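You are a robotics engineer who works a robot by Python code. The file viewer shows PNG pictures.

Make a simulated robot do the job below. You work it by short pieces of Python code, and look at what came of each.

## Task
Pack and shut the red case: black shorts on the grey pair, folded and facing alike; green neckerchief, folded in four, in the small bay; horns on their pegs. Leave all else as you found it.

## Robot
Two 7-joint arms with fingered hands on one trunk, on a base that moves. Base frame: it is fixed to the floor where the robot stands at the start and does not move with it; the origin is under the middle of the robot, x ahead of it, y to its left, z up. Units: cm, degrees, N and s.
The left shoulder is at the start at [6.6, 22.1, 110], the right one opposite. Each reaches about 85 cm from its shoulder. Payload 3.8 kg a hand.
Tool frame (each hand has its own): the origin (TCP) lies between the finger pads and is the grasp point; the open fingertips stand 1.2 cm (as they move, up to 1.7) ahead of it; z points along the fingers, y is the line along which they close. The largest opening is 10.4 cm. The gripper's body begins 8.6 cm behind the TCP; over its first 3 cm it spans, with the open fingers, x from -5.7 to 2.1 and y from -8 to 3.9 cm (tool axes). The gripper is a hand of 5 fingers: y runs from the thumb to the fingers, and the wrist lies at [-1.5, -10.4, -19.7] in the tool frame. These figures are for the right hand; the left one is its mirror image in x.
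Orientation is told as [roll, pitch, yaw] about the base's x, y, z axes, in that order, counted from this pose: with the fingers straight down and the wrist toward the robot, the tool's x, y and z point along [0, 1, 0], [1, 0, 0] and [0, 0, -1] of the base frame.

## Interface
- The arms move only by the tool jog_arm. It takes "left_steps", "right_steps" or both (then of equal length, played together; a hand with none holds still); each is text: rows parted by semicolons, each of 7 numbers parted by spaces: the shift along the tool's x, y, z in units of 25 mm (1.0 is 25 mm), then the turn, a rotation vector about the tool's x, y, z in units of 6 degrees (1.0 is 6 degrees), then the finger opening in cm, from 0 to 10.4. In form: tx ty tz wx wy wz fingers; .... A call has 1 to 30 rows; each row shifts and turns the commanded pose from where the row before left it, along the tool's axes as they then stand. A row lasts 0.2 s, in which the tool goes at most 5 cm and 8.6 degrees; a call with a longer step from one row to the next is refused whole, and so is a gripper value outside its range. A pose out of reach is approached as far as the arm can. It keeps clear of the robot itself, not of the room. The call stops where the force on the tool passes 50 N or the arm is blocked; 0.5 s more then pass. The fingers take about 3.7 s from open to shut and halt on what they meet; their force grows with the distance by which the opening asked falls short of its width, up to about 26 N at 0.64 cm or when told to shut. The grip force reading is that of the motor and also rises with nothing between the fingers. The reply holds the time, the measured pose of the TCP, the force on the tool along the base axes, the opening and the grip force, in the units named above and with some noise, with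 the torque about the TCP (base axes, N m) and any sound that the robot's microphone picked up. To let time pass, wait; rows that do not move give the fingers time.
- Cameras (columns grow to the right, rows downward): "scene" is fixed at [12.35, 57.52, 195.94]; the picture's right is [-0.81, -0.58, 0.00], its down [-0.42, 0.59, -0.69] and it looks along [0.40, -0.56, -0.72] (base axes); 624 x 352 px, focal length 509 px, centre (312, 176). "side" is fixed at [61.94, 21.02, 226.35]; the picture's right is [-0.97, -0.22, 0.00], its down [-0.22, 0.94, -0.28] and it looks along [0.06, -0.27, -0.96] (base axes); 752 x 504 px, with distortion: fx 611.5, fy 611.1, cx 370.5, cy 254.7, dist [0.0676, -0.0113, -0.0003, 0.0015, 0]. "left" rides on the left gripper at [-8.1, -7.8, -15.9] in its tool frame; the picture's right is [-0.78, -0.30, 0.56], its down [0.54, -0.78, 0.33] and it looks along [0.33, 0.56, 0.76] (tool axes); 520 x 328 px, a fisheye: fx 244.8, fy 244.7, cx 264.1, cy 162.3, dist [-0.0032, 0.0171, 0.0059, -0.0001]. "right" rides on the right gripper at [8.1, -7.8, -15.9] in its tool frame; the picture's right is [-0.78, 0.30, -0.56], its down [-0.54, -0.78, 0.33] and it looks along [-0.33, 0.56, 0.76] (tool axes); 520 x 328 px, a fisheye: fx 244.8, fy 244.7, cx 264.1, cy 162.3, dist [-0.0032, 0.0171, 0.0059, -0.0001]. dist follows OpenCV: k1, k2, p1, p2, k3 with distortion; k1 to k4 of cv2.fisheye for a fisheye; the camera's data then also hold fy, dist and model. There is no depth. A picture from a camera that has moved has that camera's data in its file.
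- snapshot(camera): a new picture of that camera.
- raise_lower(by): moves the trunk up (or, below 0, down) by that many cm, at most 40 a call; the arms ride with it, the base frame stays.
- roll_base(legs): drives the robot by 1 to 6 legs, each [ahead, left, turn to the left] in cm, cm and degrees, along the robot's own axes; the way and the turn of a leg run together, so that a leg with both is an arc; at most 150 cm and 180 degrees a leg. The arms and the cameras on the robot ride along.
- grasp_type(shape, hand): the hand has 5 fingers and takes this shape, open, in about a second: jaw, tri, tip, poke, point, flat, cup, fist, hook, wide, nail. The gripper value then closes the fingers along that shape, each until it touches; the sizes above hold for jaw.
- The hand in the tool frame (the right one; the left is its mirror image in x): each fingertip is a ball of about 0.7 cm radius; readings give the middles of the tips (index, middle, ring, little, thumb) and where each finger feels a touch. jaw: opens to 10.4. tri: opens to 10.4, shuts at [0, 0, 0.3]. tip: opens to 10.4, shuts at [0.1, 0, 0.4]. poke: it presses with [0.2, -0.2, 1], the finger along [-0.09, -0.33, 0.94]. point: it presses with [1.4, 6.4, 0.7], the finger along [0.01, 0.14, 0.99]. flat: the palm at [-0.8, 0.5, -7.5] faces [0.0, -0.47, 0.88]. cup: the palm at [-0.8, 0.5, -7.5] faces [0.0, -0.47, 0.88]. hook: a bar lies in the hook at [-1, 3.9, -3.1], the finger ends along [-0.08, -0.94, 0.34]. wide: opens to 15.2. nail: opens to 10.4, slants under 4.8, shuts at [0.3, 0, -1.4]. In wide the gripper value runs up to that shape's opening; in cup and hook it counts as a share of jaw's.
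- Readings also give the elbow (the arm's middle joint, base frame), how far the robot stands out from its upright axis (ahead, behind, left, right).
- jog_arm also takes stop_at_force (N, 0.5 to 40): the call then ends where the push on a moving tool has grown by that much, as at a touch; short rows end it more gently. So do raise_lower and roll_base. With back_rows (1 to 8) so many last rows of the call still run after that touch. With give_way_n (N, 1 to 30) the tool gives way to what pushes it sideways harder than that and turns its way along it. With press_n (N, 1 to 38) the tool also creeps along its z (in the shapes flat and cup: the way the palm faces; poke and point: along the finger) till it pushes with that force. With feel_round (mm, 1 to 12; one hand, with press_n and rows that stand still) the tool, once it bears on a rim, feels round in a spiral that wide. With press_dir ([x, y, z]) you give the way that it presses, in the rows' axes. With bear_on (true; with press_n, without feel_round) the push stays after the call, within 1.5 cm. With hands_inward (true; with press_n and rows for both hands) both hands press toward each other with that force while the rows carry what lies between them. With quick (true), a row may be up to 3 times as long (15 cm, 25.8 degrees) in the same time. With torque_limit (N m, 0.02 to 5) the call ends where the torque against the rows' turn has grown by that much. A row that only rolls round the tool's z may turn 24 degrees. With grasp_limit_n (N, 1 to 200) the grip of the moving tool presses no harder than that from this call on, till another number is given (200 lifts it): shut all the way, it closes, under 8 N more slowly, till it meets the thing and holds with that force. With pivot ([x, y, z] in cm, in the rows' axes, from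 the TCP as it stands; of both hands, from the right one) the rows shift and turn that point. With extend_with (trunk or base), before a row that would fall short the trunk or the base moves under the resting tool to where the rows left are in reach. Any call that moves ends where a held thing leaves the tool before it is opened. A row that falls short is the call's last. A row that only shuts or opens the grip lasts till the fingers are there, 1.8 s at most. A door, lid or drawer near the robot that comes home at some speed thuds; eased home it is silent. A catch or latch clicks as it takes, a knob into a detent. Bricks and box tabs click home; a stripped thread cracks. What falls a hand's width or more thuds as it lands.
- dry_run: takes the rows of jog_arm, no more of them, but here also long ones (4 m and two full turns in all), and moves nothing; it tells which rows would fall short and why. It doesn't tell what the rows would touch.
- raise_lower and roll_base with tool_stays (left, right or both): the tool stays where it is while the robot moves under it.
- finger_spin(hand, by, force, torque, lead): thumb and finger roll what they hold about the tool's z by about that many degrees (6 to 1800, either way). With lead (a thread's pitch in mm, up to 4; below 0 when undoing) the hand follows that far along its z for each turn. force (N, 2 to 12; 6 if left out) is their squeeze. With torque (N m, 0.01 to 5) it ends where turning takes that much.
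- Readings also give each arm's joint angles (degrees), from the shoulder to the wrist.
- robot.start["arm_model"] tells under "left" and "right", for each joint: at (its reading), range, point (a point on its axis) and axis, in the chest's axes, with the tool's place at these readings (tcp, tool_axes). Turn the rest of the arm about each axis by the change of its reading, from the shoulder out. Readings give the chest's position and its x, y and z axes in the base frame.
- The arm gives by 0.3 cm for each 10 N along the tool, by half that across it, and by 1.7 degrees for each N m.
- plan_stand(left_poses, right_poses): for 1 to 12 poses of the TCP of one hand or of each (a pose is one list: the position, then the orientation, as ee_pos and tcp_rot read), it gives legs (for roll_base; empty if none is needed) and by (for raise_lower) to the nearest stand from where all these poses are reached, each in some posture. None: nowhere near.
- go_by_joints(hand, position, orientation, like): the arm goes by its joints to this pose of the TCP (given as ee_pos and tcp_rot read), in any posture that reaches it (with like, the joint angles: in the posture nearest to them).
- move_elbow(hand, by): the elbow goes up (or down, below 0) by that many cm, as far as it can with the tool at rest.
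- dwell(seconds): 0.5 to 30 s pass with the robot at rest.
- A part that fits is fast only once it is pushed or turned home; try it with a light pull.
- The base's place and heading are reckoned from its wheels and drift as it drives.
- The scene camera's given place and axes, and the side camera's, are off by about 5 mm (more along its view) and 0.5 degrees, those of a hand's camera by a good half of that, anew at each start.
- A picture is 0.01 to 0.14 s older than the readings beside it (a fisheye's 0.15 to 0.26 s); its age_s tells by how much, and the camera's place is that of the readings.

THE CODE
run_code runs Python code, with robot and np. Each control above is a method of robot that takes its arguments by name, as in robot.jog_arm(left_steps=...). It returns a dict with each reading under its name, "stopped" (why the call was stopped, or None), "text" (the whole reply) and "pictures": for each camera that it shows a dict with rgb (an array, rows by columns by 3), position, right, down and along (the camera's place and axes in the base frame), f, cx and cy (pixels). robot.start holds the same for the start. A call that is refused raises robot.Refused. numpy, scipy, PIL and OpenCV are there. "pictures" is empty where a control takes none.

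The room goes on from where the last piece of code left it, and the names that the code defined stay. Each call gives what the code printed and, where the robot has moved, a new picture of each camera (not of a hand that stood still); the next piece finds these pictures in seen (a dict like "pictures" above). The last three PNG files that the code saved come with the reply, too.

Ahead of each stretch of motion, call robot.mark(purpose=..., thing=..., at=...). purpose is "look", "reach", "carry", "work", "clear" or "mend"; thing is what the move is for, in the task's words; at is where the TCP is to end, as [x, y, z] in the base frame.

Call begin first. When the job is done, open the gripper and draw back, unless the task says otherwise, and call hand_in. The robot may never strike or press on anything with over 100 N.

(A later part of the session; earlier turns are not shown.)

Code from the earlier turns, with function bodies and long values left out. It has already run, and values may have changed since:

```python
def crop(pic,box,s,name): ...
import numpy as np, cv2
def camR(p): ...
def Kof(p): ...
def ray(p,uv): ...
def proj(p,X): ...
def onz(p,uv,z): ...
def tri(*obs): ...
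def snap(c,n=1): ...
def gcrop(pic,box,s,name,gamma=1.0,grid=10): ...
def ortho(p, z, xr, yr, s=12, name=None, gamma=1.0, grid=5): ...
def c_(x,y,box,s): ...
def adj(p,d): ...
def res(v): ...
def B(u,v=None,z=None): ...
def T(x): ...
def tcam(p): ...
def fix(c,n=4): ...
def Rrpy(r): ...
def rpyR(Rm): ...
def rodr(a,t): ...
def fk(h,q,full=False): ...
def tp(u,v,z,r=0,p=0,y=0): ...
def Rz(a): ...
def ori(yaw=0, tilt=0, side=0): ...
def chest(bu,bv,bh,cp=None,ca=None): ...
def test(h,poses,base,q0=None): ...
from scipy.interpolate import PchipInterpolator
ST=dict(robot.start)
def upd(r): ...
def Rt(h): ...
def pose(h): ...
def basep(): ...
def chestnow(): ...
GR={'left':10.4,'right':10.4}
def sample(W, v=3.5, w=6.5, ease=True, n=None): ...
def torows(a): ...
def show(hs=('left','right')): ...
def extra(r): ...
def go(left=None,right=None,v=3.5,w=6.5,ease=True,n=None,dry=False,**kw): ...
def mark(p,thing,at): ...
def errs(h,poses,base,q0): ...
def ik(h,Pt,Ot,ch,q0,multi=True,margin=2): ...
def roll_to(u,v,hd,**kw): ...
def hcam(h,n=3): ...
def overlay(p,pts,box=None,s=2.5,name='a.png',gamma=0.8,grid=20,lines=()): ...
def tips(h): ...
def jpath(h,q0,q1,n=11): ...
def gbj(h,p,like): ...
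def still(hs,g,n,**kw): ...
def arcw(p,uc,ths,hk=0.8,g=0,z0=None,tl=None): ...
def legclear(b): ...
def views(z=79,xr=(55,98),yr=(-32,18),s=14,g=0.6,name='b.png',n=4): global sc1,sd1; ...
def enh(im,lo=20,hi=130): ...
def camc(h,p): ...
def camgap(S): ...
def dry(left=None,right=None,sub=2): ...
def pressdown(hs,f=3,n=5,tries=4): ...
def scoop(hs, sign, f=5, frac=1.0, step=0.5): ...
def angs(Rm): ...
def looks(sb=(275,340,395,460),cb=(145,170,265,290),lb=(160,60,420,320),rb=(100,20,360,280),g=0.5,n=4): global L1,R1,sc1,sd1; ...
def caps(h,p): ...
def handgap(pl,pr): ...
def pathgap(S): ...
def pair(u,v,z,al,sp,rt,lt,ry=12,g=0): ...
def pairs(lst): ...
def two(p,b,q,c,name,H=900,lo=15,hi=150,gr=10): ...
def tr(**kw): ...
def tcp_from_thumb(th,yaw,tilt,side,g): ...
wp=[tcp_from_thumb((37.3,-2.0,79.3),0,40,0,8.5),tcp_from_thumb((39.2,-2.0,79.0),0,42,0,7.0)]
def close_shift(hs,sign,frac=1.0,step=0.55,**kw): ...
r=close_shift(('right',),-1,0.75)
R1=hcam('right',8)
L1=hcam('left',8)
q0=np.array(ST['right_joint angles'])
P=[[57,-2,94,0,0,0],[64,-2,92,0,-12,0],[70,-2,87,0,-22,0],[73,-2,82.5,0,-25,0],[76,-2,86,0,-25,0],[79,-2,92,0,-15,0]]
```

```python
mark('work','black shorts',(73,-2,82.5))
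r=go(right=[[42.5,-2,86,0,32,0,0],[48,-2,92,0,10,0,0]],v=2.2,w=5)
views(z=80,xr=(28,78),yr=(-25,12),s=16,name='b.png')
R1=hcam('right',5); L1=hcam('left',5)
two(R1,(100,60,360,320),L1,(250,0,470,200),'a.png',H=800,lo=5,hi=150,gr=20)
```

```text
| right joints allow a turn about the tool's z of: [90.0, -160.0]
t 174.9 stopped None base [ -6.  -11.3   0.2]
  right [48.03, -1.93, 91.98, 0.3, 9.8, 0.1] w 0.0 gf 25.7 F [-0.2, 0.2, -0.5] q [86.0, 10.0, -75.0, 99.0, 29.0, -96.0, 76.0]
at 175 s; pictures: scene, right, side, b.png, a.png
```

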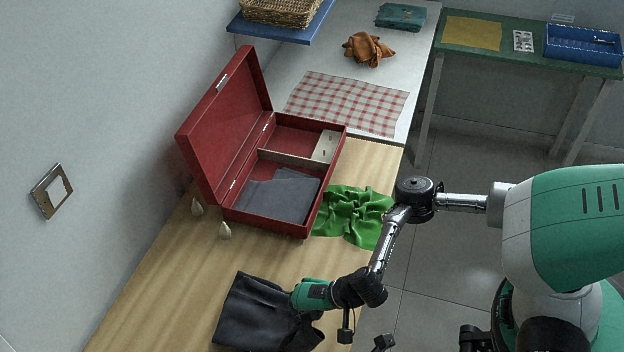

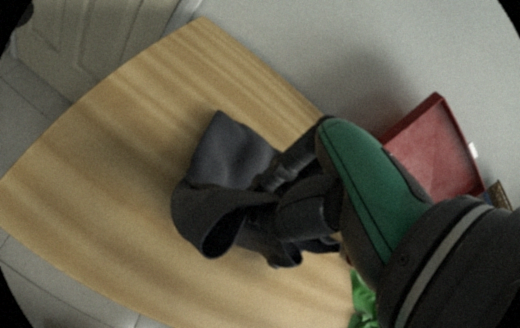

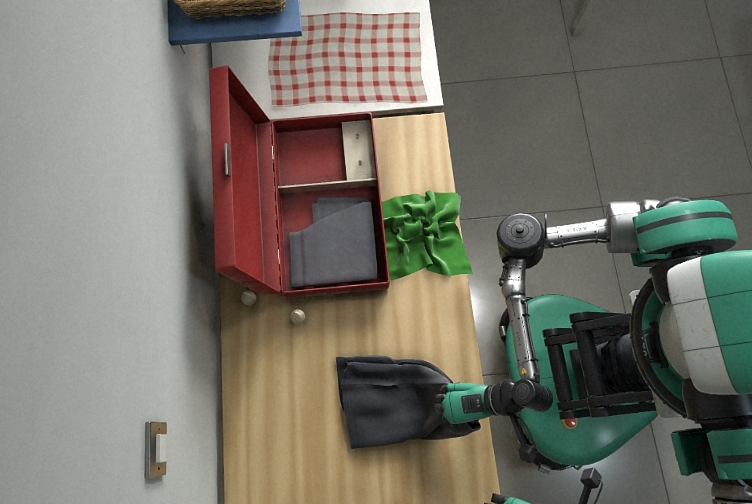

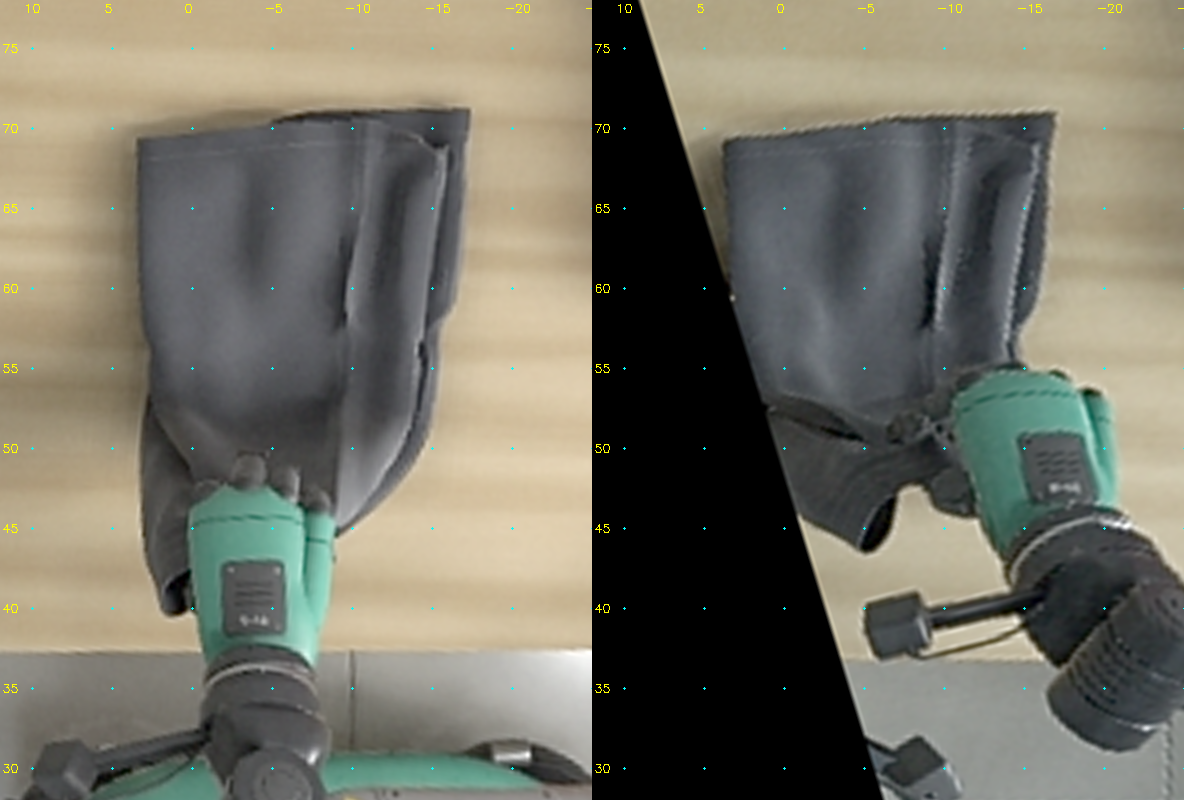

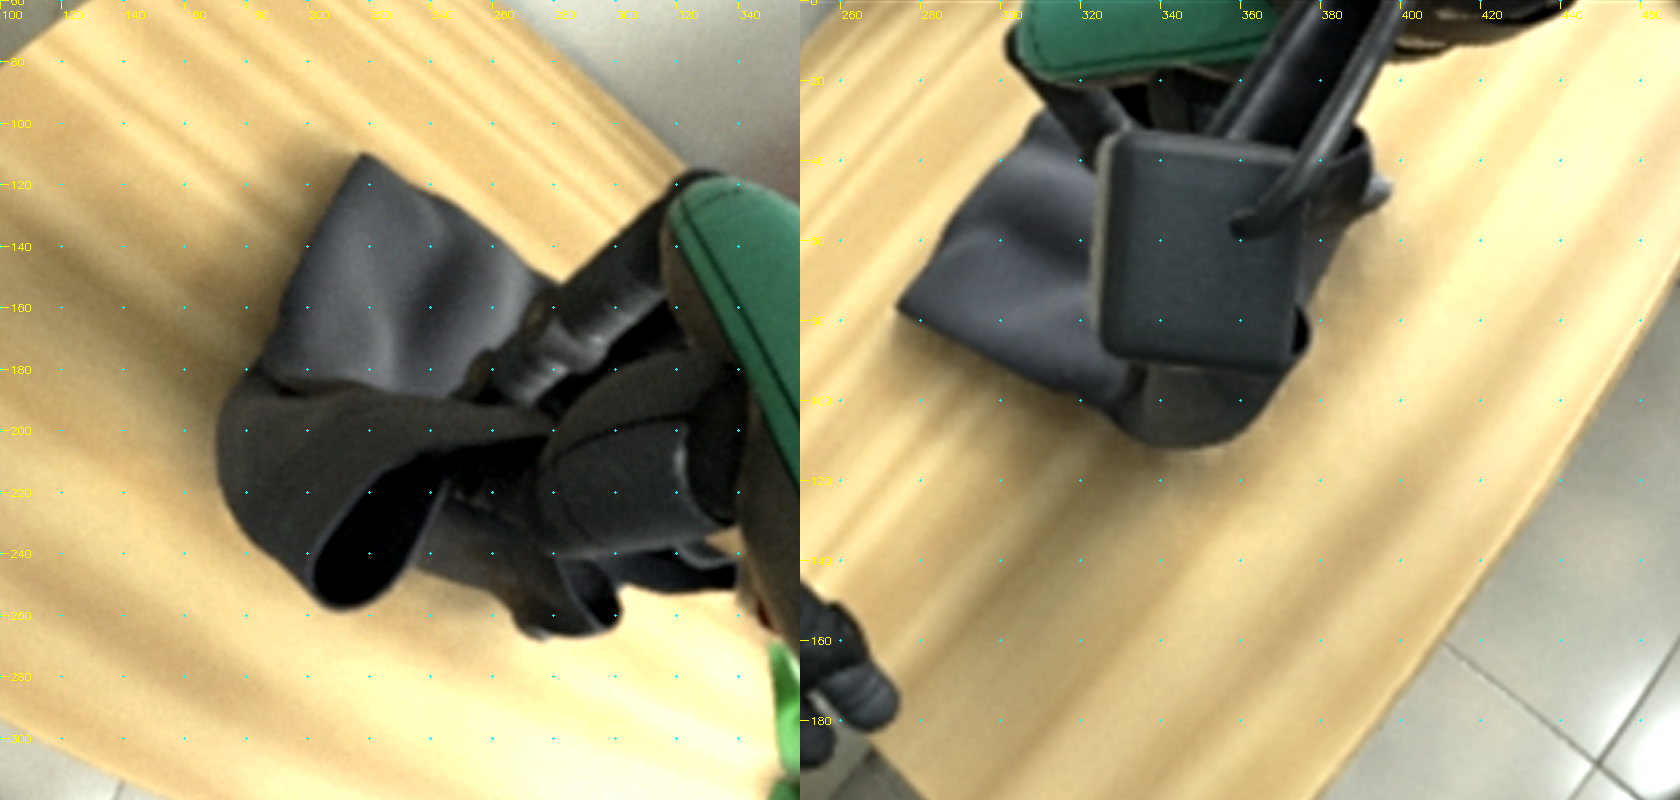

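```python
r=roll_to(12.5,-11.3,0.2)
views(z=80,xr=(38,88),yr=(-25,12),s=16,name='b.png')
R1=hcam('right',5); L1=hcam('left',5)
two(R1,(100,60,360,320),L1,(250,0,470,200),'a.png',H=800,lo=5,hi=150,gr=20)
```

```text
t 177.0 stopped None base [ 12.7 -11.7   0.1]
  left [57.94, 16.84, 99.88, -20.1, -5.2, -0.1] w 4.44 gf 0.0 F [0.9, -0.2, 0.1] q [108.0, 84.0, -77.0, 125.0, 90.0, -76.0, 22.0]
  right [66.89, -2.14, 91.83, 0.2, 9.7, 0.2] w 0.0 gf 26.4 F [0.4, 0.2, -0.5] q [86.0, 10.0, -75.0, 99.0, 29.0, -96.0, 76.0]
at 178 s; pictures: scene, right, left, side, b.png, a.png
```

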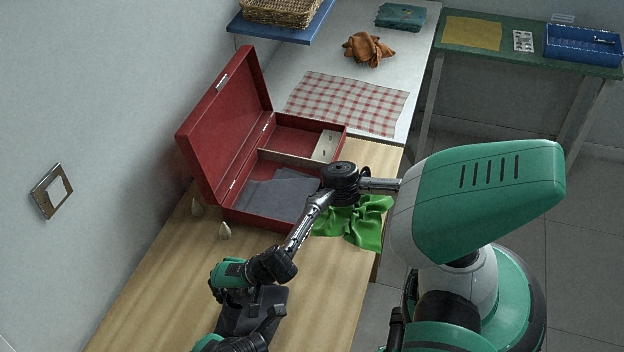

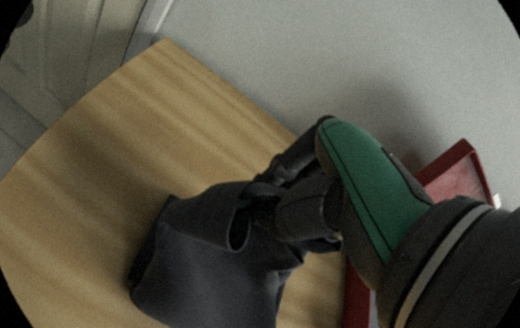

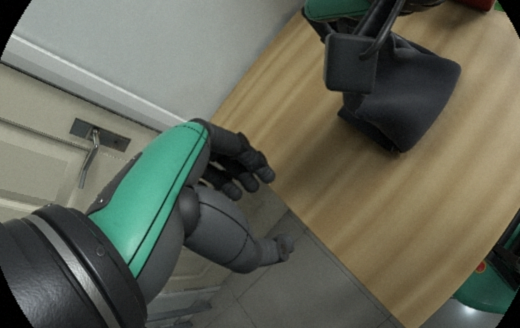

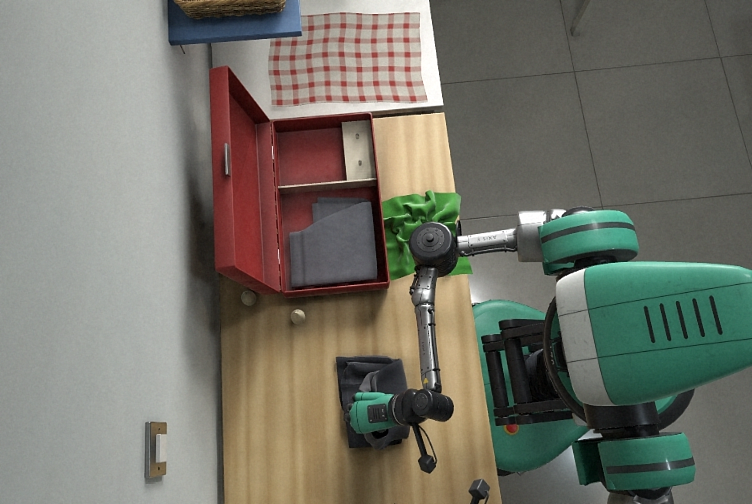

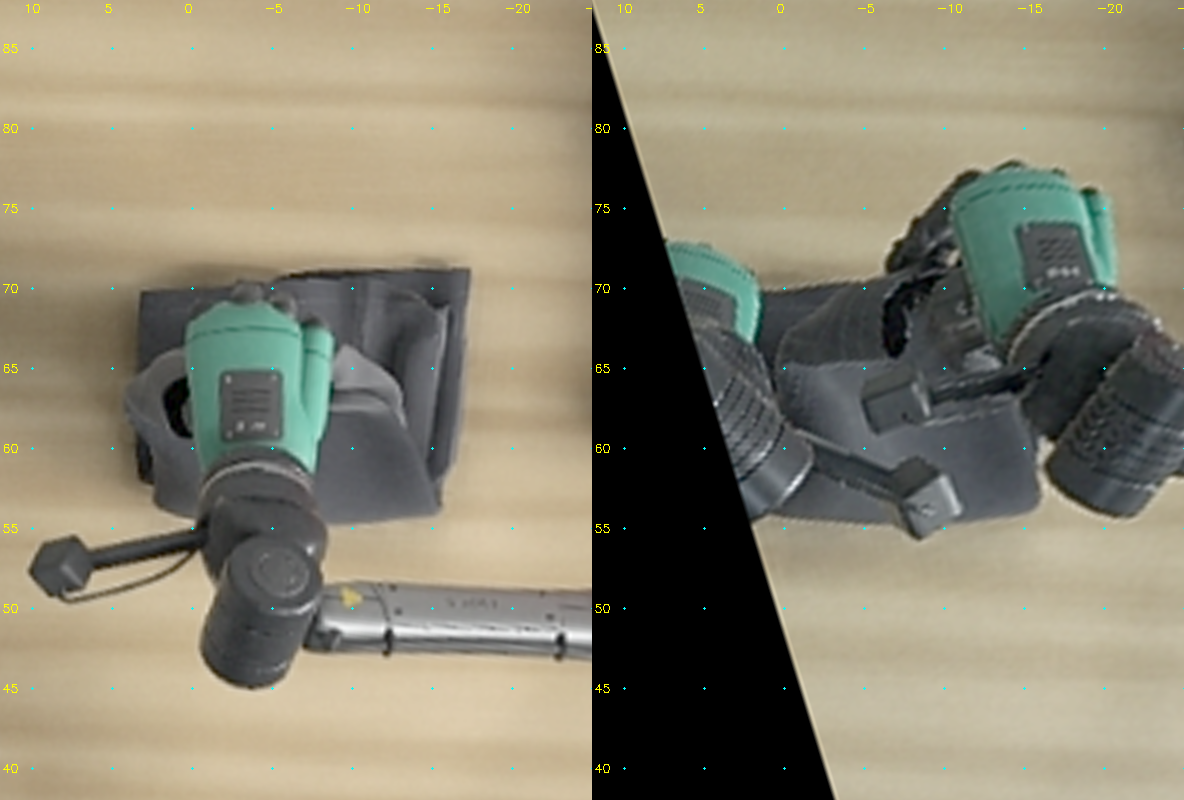

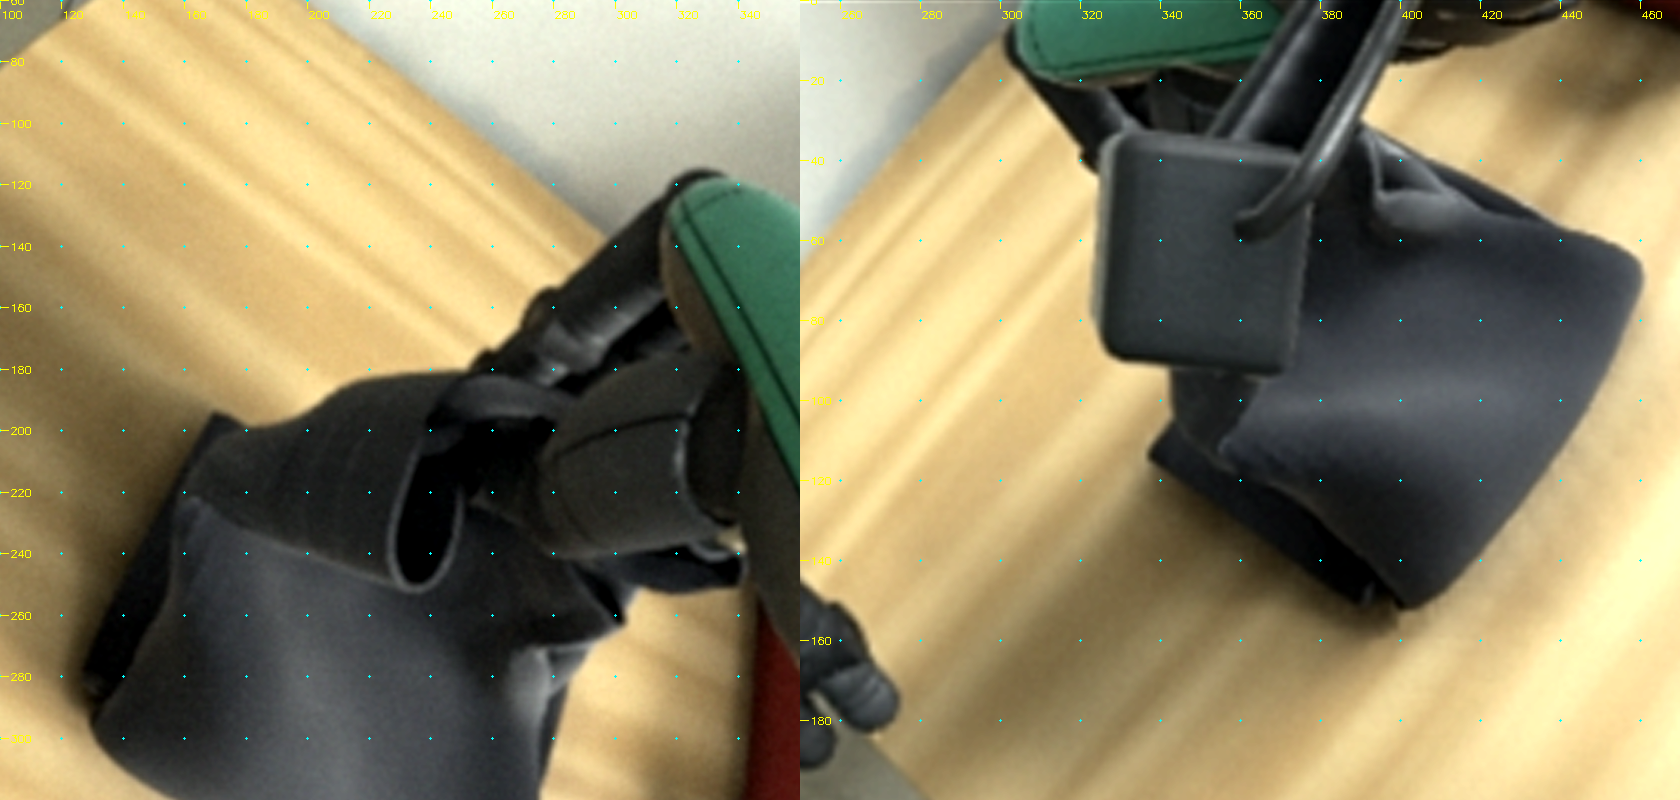

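```python
wp=[[70,-2,88.5,0,-14,0,0],[72.3,-2,83,0,-30,0,0],[75,-2,85,0,-28,0,4],[77,-2,92,0,-15,0,5]]
S=dry(right=wp,sub=3)
print(min(handgap(np.r_[pose('left'),4.5],b) for b in S['right']))
```

```text
12 rows: right hand would fall short: row 9 (row 9: joint 2, 3 at its end (1 is at the shoulder); short by 1.4 cm and 1.0 degrees; another posture of the arm reaches the last pose; with extend_with the robot looks for a place from which the rows are in reach)
(5.4, 'knu', 'cam')
at 178 s; pictures: scene, side
```

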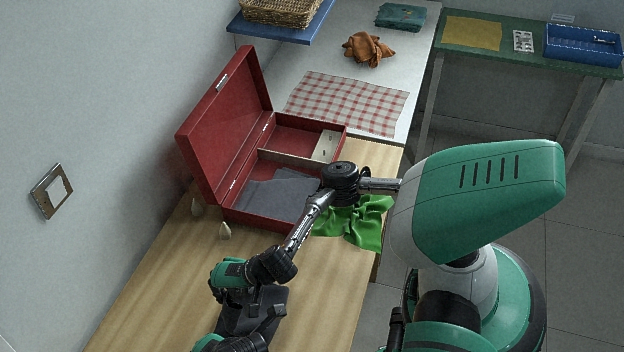

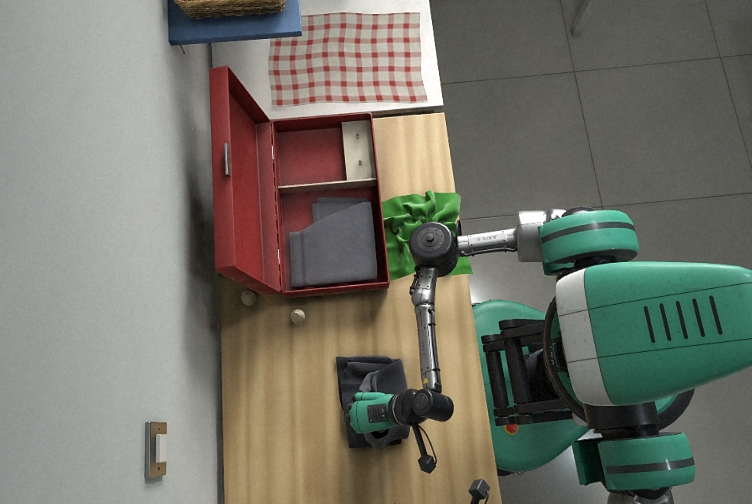

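```python
r=go(right=[[70,-2.2,88.5,0,-14,0,0],[72.3,-2.4,83,0,-29,0,0]],v=2.2,w=6)
views(z=80,xr=(45,88),yr=(-25,12),s=18,name='b.png')
R1=hcam('right',5); L1=hcam('left',5)
two(R1,(100,100,380,328),L1,(250,0,470,200),'a.png',H=800,lo=5,hi=150,gr=20)
```

```text
| right joints allow a turn about the tool's z of: [10.0, -50.0]
t 180.3 stopped None base [ 12.6 -11.5   0. ]
  right [72.09, -2.41, 83.17, -0.0, -28.7, -0.0] w 0.0 gf 26.1 F [-0.2, 0.6, -0.1] q [91.0, -10.0, -74.0, 36.0, 64.0, -86.0, 45.0]
at 180 s; pictures: scene, right, side, b.png, a.png
```

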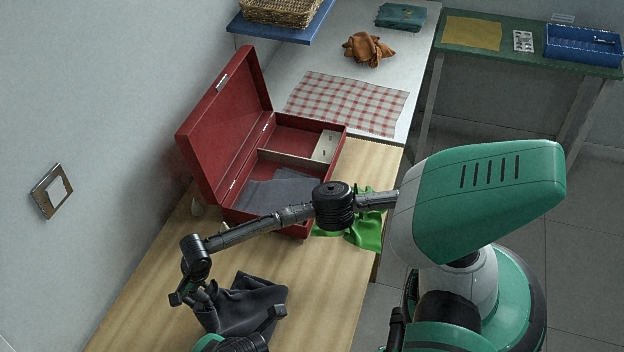

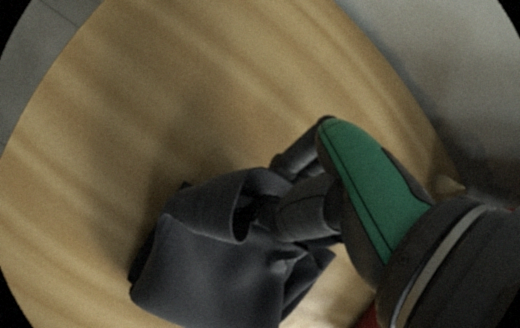

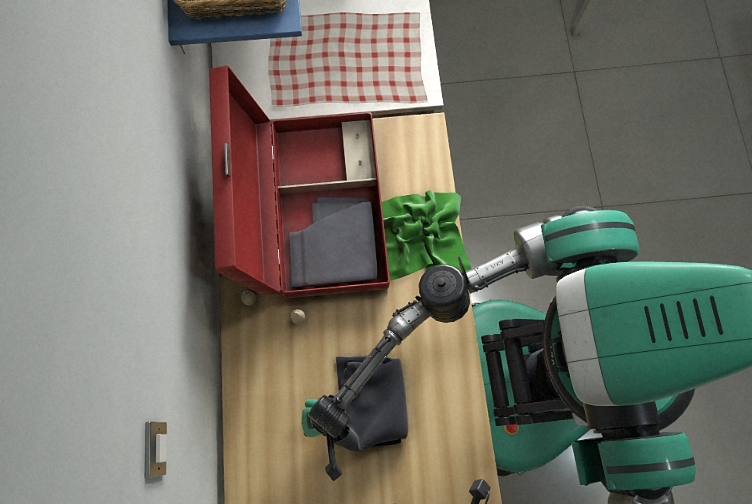

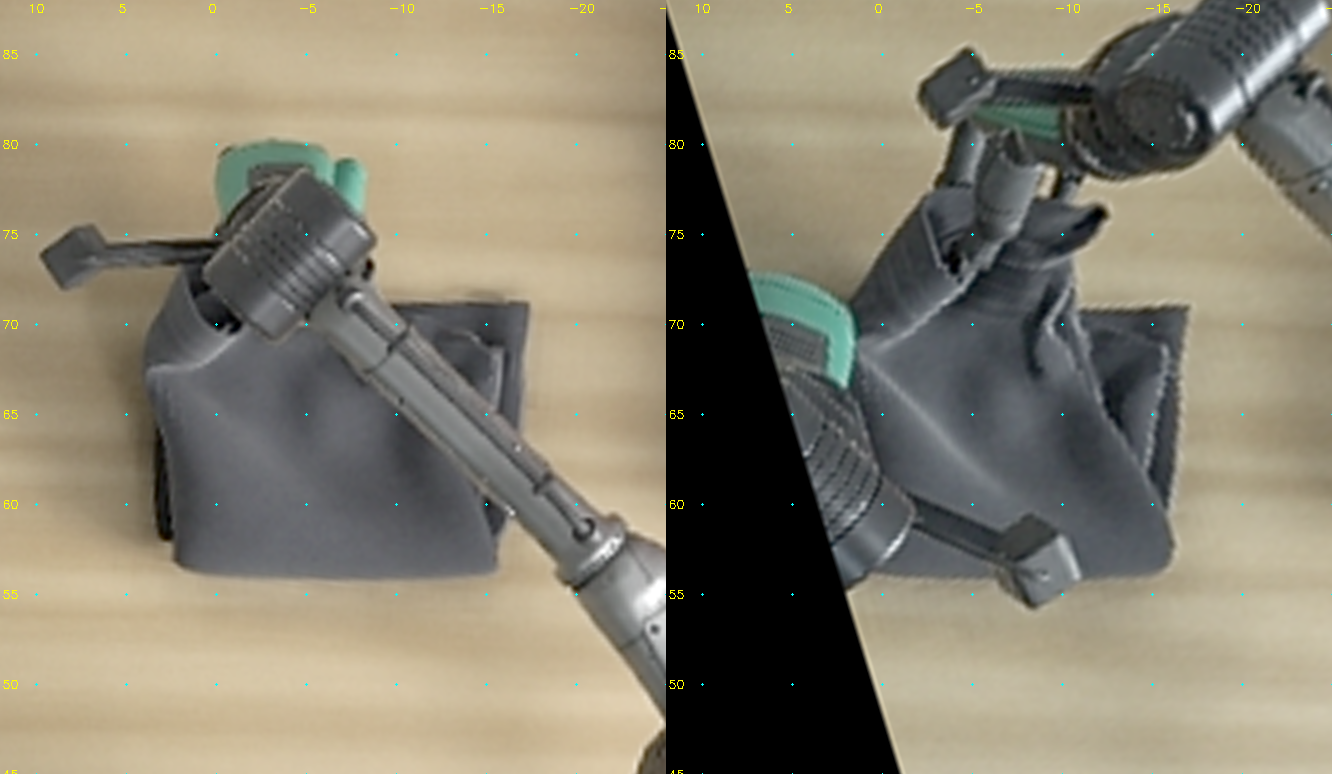

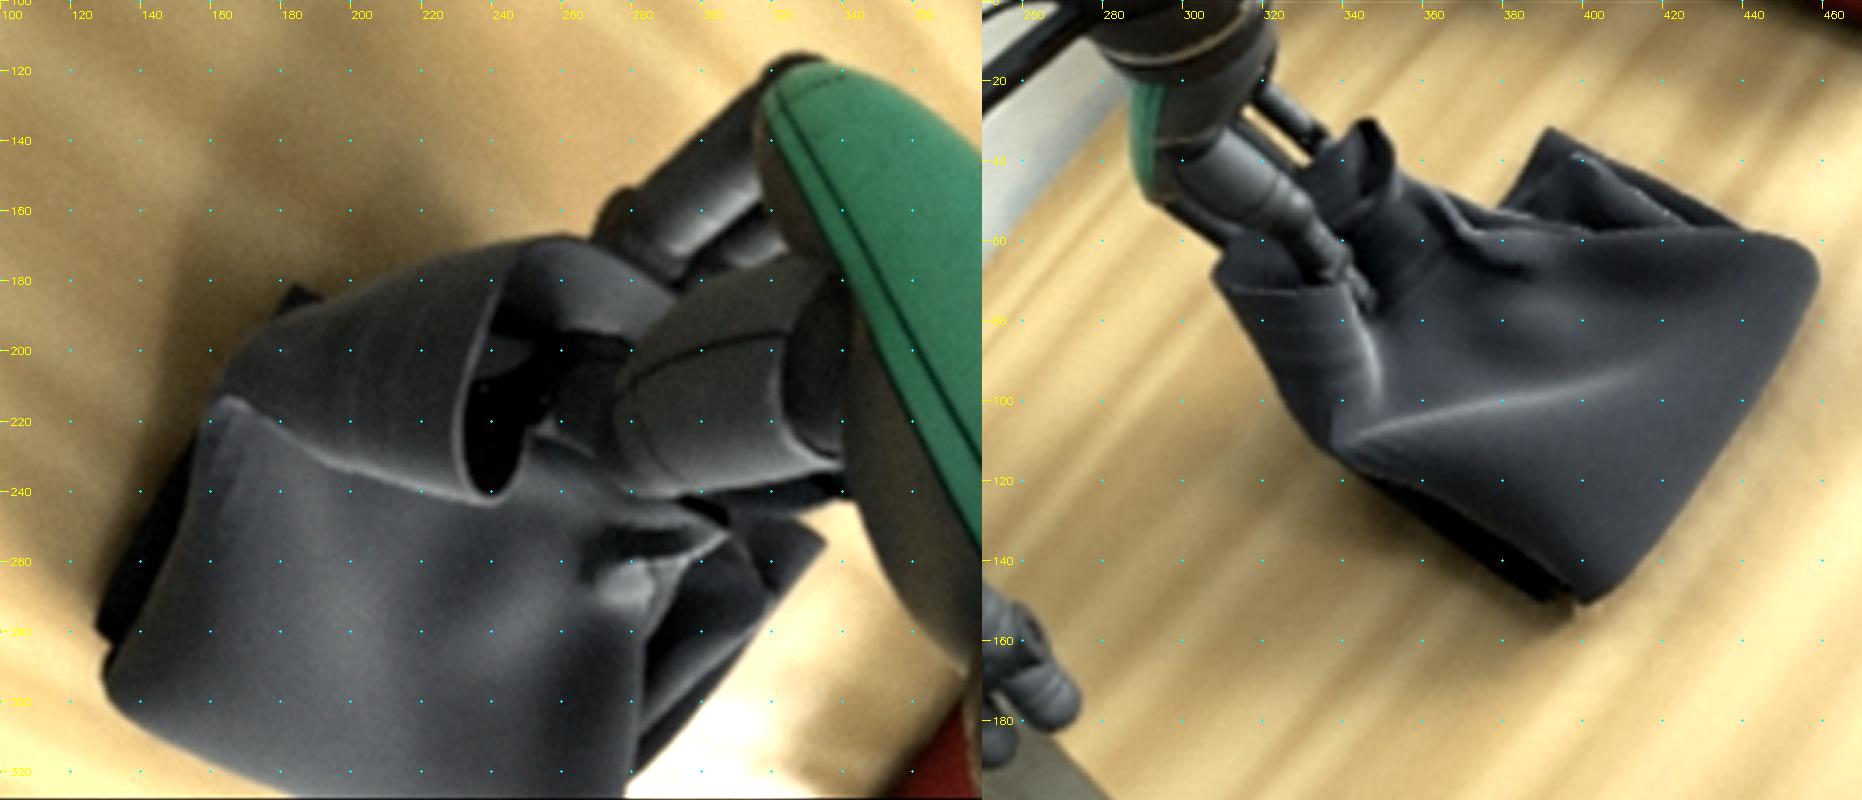

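```python
wp=[tcp_from_thumb((71.9,-2.2,83.2),0,-22,0,3.0),tcp_from_thumb((73.6,-0.5,83.0),0,-12,0,5.5),tcp_from_thumb((76.0,2.3,83.0),0,0,0,6.5),tcp_from_thumb((77.5,4.2,84.0),0,12,0,6.5),tcp_from_thumb((76.5,3,91),0,15,0,6.5)]
print(np.round(wp,1))
S=dry(right=wp,sub=3)
print(min(handgap(np.r_[pose('left'),4.5],b) for b in S['right']))
```

```text
[[ 74.1  -2.2  82.6   0.  -22.    0.    3. ]
 [ 77.1  -0.5  82.5   0.  -12.    0.    5.5]
 [ 80.    2.3  83.2   0.    0.    0.    6.5]
 [ 81.4   4.2  85.1   0.   12.    0.    6.5]
 [ 80.3   3.   92.3   0.   15.    0.    6.5]]
15 rows: every row is in reach
(4.2, 'idx', 'cam')
at 180 s; pictures: scene, side
```

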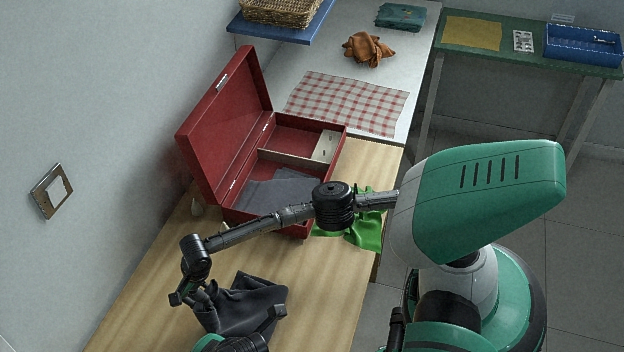

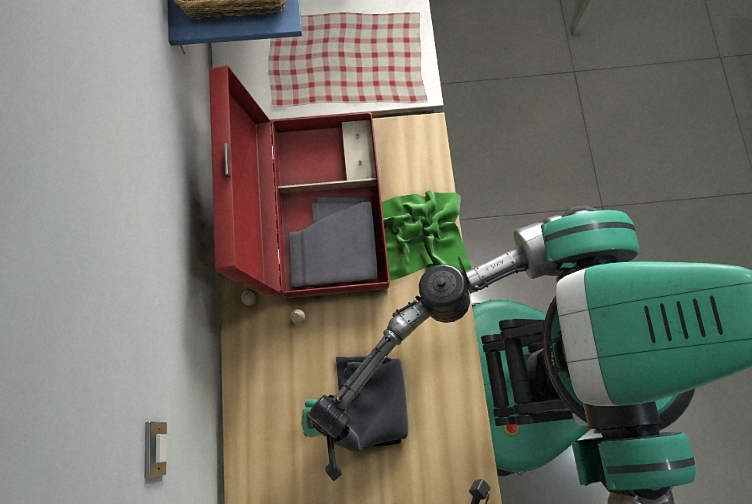

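```python
def gon(ns,left=None,right=None,**kw):
    # explicit number of rows for each segment
    W={h:x for h,x in(('left',left),('right',right)) if x is not None}
    t=np.r_[0,np.cumsum(ns)]; N=int(t[-1]); S={}
    for h in W:
        a=np.array([np.r_[pose(h),GR[h]]]+[list(x) for x in W[h]],float)
        S[h]=PchipInterpolator(t,a)(np.arange(N+1))
    rows={h:torows(a) for h,a in S.items()}
    k=int(np.ceil(N/30)); m=int(np.ceil(N/k))
    for i in range(0,N,m):
        r=upd(robot.jog_arm(**{h+'_steps':';'.join(x[i:i+m]) for h,x in rows.items()},**kw)); extra(r)
        for h in S: GR[h]=float(S[h][min(i+m,N),6])
        if r['stopped']: break
    show(tuple(W)); return r
mark('clear','black shorts',wp[-1])
r=gon([6,4,3,3,4],right=wp)
views(z=80,xr=(45,88),yr=(-25,12),s=18,name='b.png')
R1=hcam('right',5); L1=hcam('left',5)
two(R1,(100,100,380,328),L1,(250,0,470,200),'a.png',H=800,lo=5,hi=150,gr=20)
```

```text
| right joints allow a turn about the tool's z of: [20.0, -80.0]
t 184.9 stopped None base [ 12.6 -11.5   0. ]
  right [80.37, 2.98, 92.32, -0.1, 14.7, 0.1] w 6.33 gf 0.0 F [-0.1, 0.6, -0.2] q [101.0, -7.0, -91.0, 56.0, 42.0, -69.0, 74.0]
at 185 s; pictures: scene, right, side, b.png, a.png
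```

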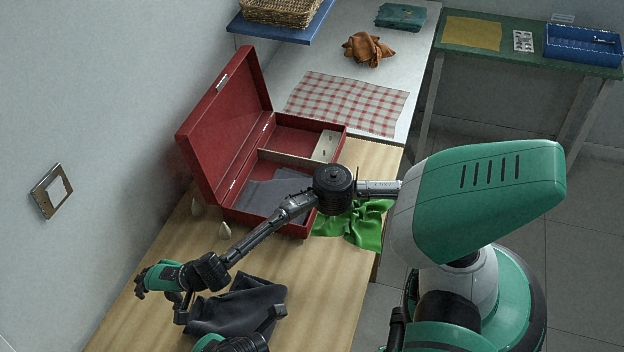

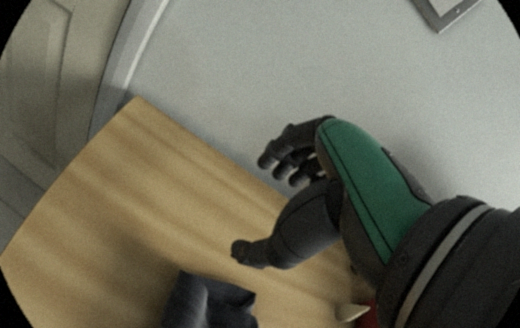

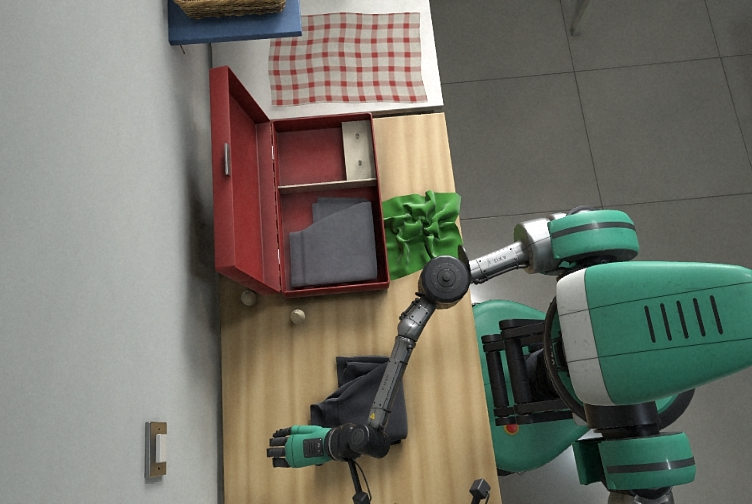

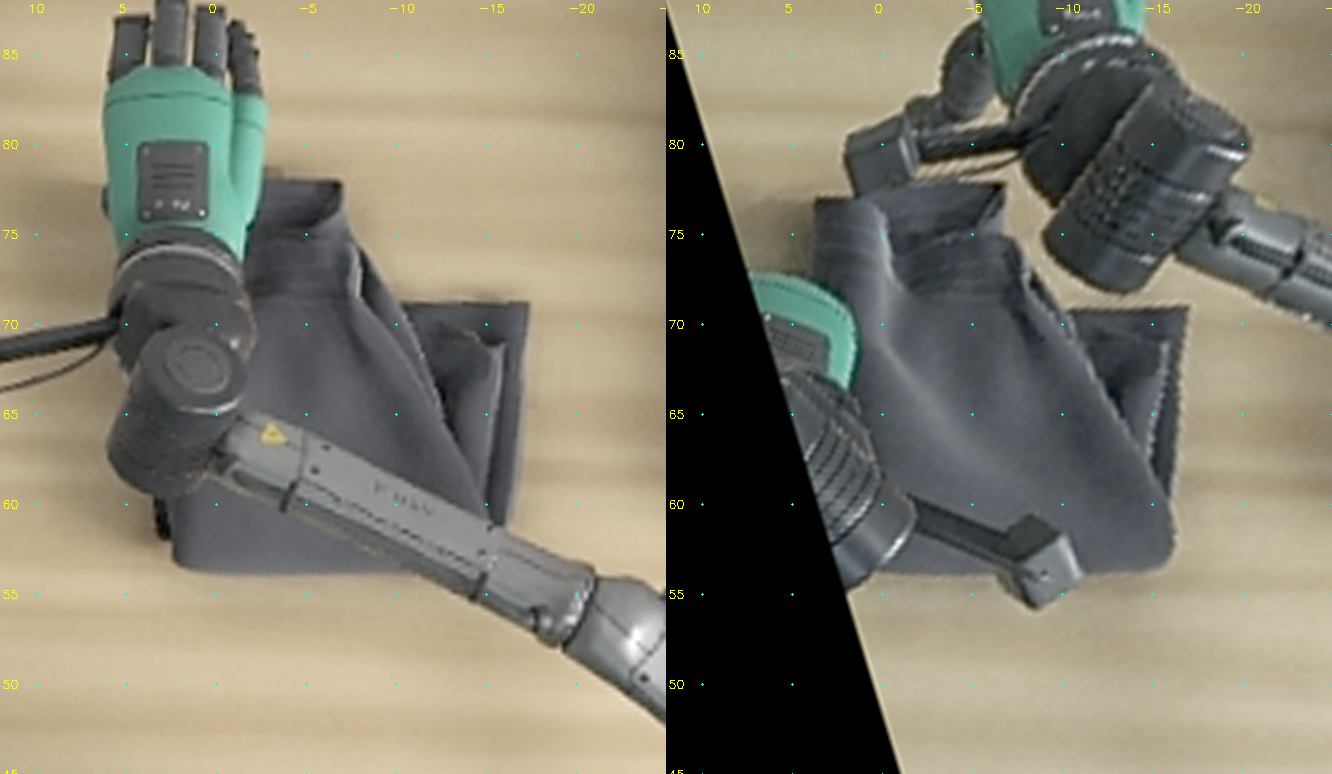

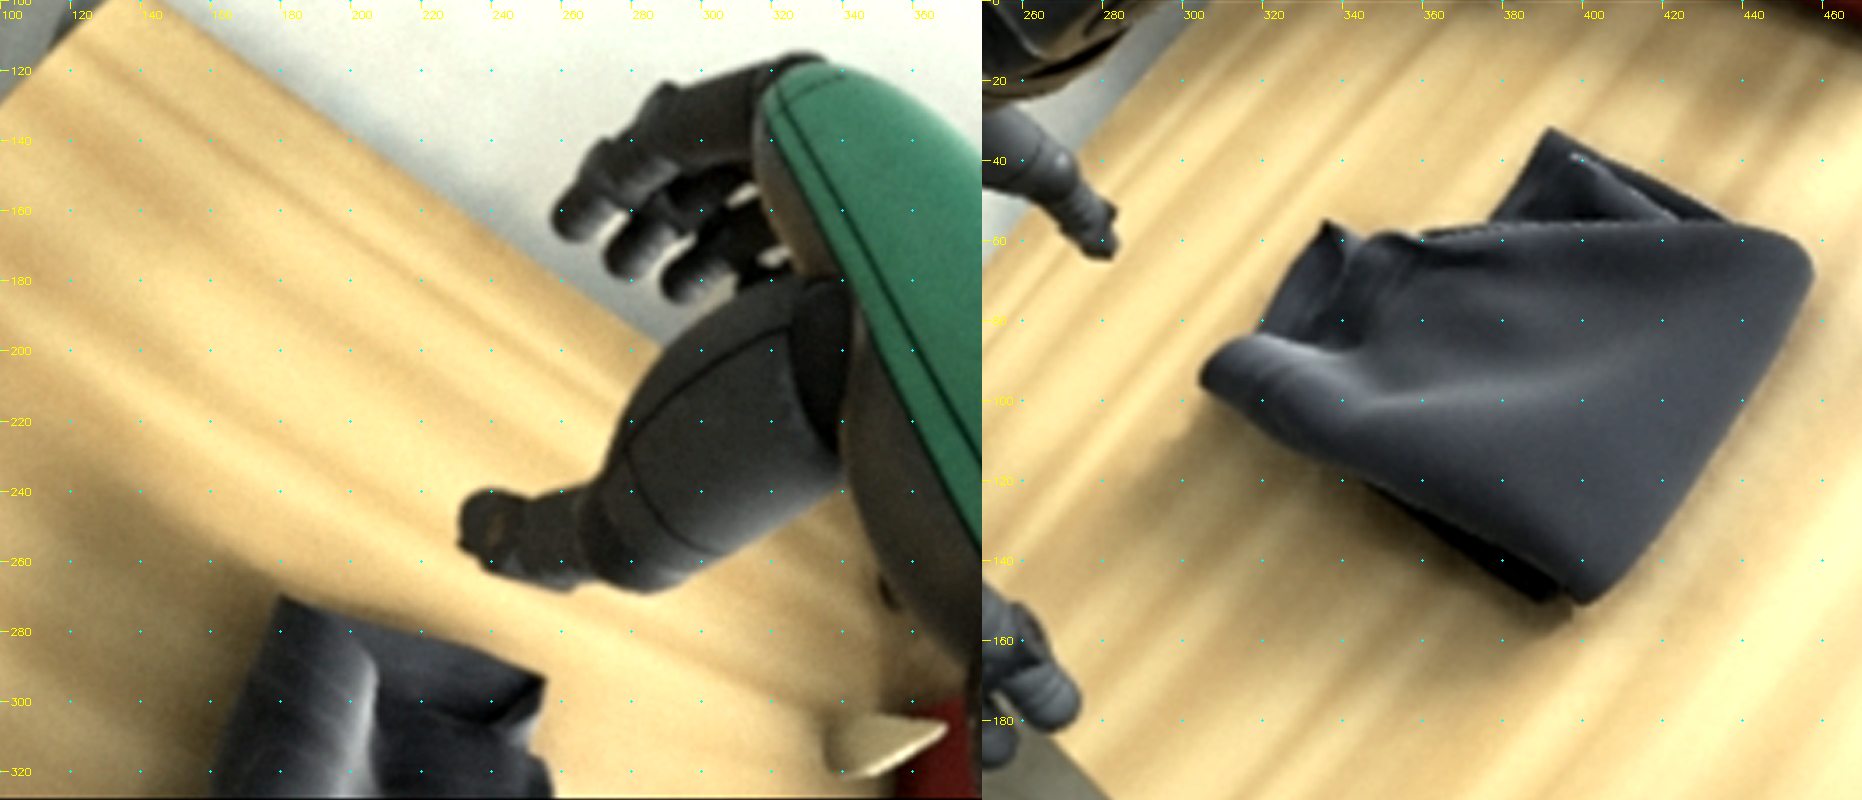

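```python
L1=hcam('left',8); sd1=fix('side',6); sc1=fix('scene',6)
two(L1,(290,20,470,170),sc1,(180,255,310,352),'a.png',H=750,lo=10,hi=130,gr=10)
for X in [(56.2,2.3,78),(56.2,2.3,80),(56.2,2.3,82),(56.2,-15.5,78),(56.2,-15.5,80),(56.2,-15.5,82),(71.2,-17.3,78.3)]:
    print(X,proj(L1,np.array(X)).round(1),proj(sc1,np.array(X)).round(1),proj(sd1,np.array(X)).round(1))
for sp,sd_ in [(11.5,17),(11.5,20),(11.5,23),(12.5,20)]:
    print(sp,sd_,[handgap(np.array([58,sp/2,80,0,t,-sd_,g]),np.array([58,-sp/2,80,0,t,sd_,g])) for t,g in((13,7),(40,0))])
```

```text
(56.2, 2.3, 78) [402.5 155.6] [264.5 354.8] [407.4 437.2]
(56.2, 2.3, 80) [402.3 151.7] [264. 351.] [407.9 437.3]
(56.2, 2.3, 82) [402.  147.4] [263.4 347.2] [408.5 437.4]
(56.2, -15.5, 78) [454.7  75. ] [288.4 292.5] [399.  359.6]
(56.2, -15.5, 80) [456.   68.2] [288.2 288.5] [399.4 358.6]
(56.2, -15.5, 82) [457.3  60.8] [287.9 284.3] [399.9 357.7]
(71.2, -17.3, 78.3) [389.1  35.5] [238.2 272.2] [336.1 357.8]
11.5 17 [(1.1, 'cam', 'cam'), (1.1, 'cam', 'cam')]
11.5 20 [(3.1, 'cam', 'cam'), (3.1, 'cam', 'cam')]
11.5 23 [(5.1, 'cam', 'cam'), (5.1, 'cam', 'cam')]
12.5 20 [(4.1, 'cam', 'cam'), (4.1, 'cam', 'cam')]
at 185 s; pictures: a.png
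```

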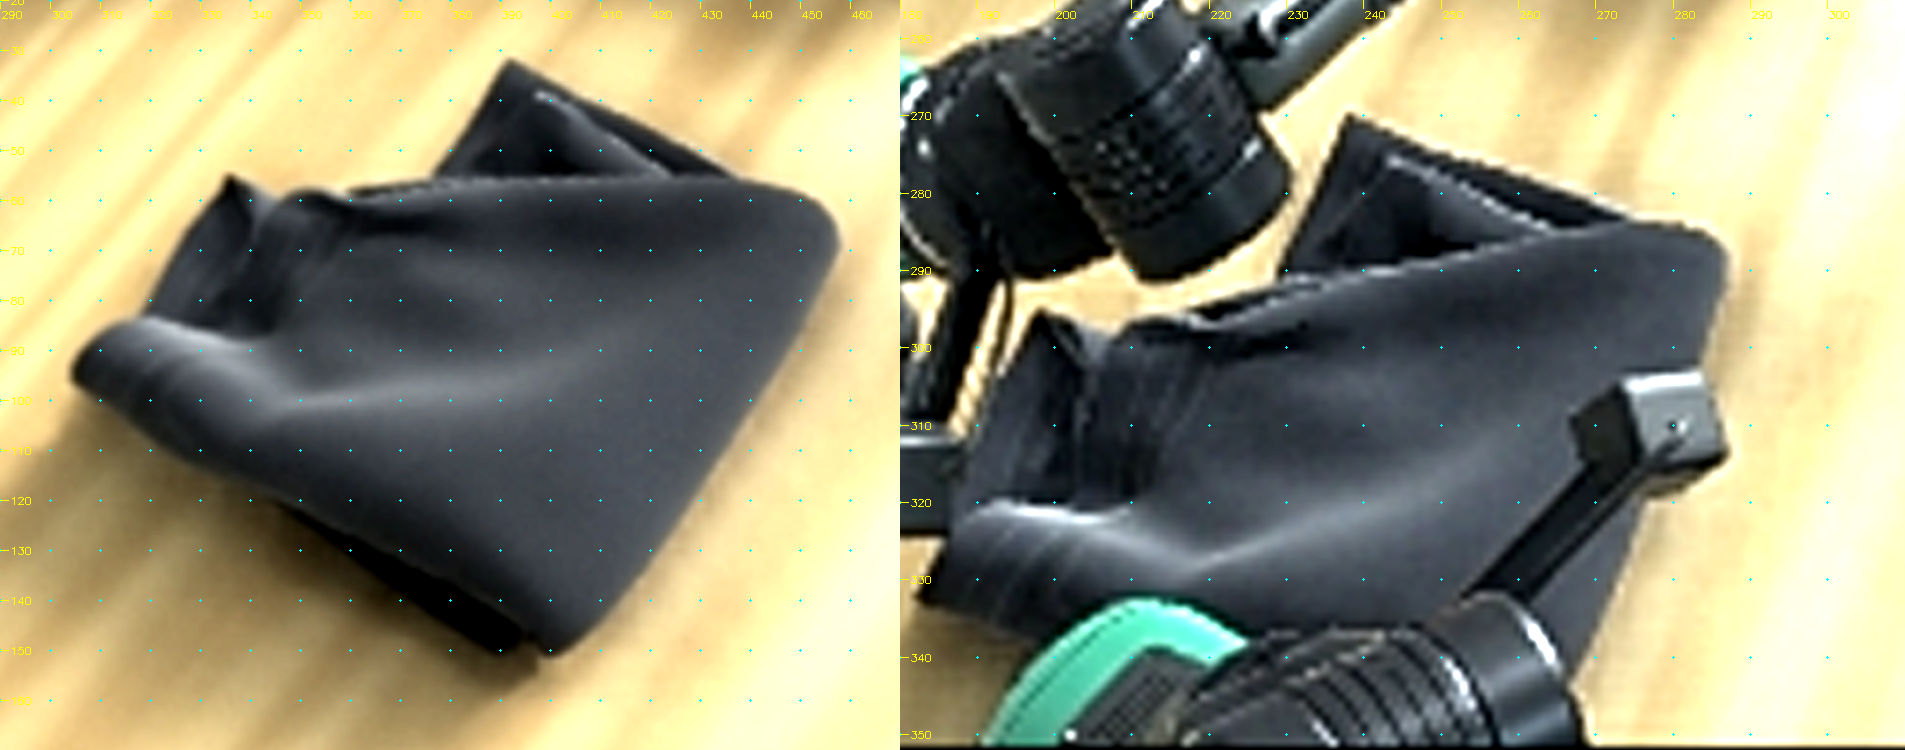

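```python
def tcp_from_mid(h,f,yaw,tilt,side,g):
    R=ori(yaw,tilt,side); off=np.array([1.1 if h=='left' else -1.1,g/2+0.72,0.38])
    return list(np.array(f,float)-R@off)+[yaw,tilt,side,g]
def gp(h,u,z,tilt,g,dv=0):
    return tcp_from_mid(h,(u,(-0.6 if h=='left' else -12.8)+dv,z),0,tilt,-23 if h=='left' else 23,g)
for h in ('left','right'):
    P=[gp(h,60.8,86,6,6),gp(h,60.8,79.4,6,6),gp(h,60.8,79.4,20,0),gp(h,60.8,108,35,0)]
    print(h,np.round(P,1).tolist())
    for b in [(12.6,-11.5,0),(8,-9,0),(5,-7,0),(5,-11.5,0)]:
        print('  ',b,errs(h,P,b,np.array(ST[h+'_joint angles'])))
    P=[gp(h,70,106,35,0,-38.6),gp(h,72,98,38,0,-38.6),gp(h,64.3,83,35,0,-38.6),gp(h,64.3,82.5,0,5,-38.6)]
    for b in [(12.6,-50,0),(8,-47.6,0),(5,-45.6,0),(5,-50,0)]:
        print('  place',b,errs(h,P,b,np.array(ST[h+'_joint angles'])),legclear(b))
print(handgap(np.array(gp('left',60.8,79.4,6,6)),np.array(gp('right',60.8,79.4,6,6))))
```

```text
left [[57.0, -1.5, 86.4, 0.0, 6.0, -23.0, 6.0], [57.0, -1.5, 79.8, 0.0, 6.0, -23.0, 6.0], [59.9, -1.5, 79.9, 0.0, 20.0, -23.0, 0.0], [59.8, -1.5, 108.2, 0.0, 35.0, -23.0, 0.0]]
   (12.6, -11.5, 0) 0.0(e140,w-59) 0.0(e135,w-53) 0.0(e132,w-47) 3.2(e141,w-58)
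   (8, -9, 0) 0.0(e130,w-55) 0.0(e125,w-54) 0.0(e123,w-48) 0.0(e138,w-70)
   (5, -7, 0) 0.0(e123,w-57) 0.0(e118,w-56) 0.0(e117,w-48) 0.0(e131,w-69)
   (5, -11.5, 0) 0.0(e124,w-54) 0.0(e120,w-50) 0.0(e118,w-43) 0.0(e132,w-62)
  place (12.6, -50, 0) 0.0(e130,w-54) 0.0(e126,w-47) 0.0(e130,w-42) 0.0(e127,w-59) 4.4283179650969045
  place (8, -47.6, 0) 0.0(e119,w-52) 0.0(e115,w-45) 0.0(e121,w-43) 0.0(e116,w-60) 9.198369420718002
  place (5, -45.6, 0) 0.0(e111,w-52) 0.0(e108,w-45) 0.0(e114,w-42) 0.0(e109,w-60) 12.617844506887856
  place (5, -50, 0) 0.0(e113,w-47) 0.0(e109,w-40) 0.0(e116,w-37) 0.0(e110,w-57) 10.965856099730654
right [[57.0, -11.9, 86.4, 0.0, 6.0, 23.0, 6.0], [57.0, -11.9, 79.8, 0.0, 6.0, 23.0, 6.0], [59.9, -11.9, 79.9, 0.0, 20.0, 23.0, 0.0], [59.8, -11.9, 108.2, 0.0, 35.0, 23.0, 0.0]]
   (12.6, -11.5, 0) 0.0(e134,w-72) 0.0(e129,w-68) 0.0(e127,w-60) 0.0(e141,w-88)
   (8, -9, 0) 0.0(e127,w-63) 0.0(e123,w-61) 0.0(e121,w-54) 0.0(e135,w-78)
   (5, -7, 0) 0.0(e122,w-61) 0.0(e118,w-56) 0.0(e116,w-49) 0.0(e130,w-70)
   (5, -11.5, 0) 0.0(e119,w-61) 0.0(e115,w-59) 0.0(e114,w-54) 0.0(e127,w-77)
  place (12.6, -50, 0) 0.0(e125,w-66) 0.0(e122,w-59) 0.0(e125,w-56) 0.0(e122,w-69) 4.4283179650969045
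  place (8, -47.6, 0) 0.0(e117,w-60) 0.0(e113,w-52) 0.0(e119,w-47) 0.0(e114,w-64) 9.198369420718002
  place (5, -45.6, 0) 0.0(e111,w-56) 0.0(e107,w-47) 0.0(e114,w-42) 0.0(e108,w-61) 12.617844506887856
  place (5, -50, 0) 0.0(e108,w-58) 0.0(e105,w-50) 0.0(e111,w-47) 0.0(e106,w-64) 10.965856099730654
(4.0, 'cam', 'cam')
at 185 s; pictures: none, as the robot has not moved
```

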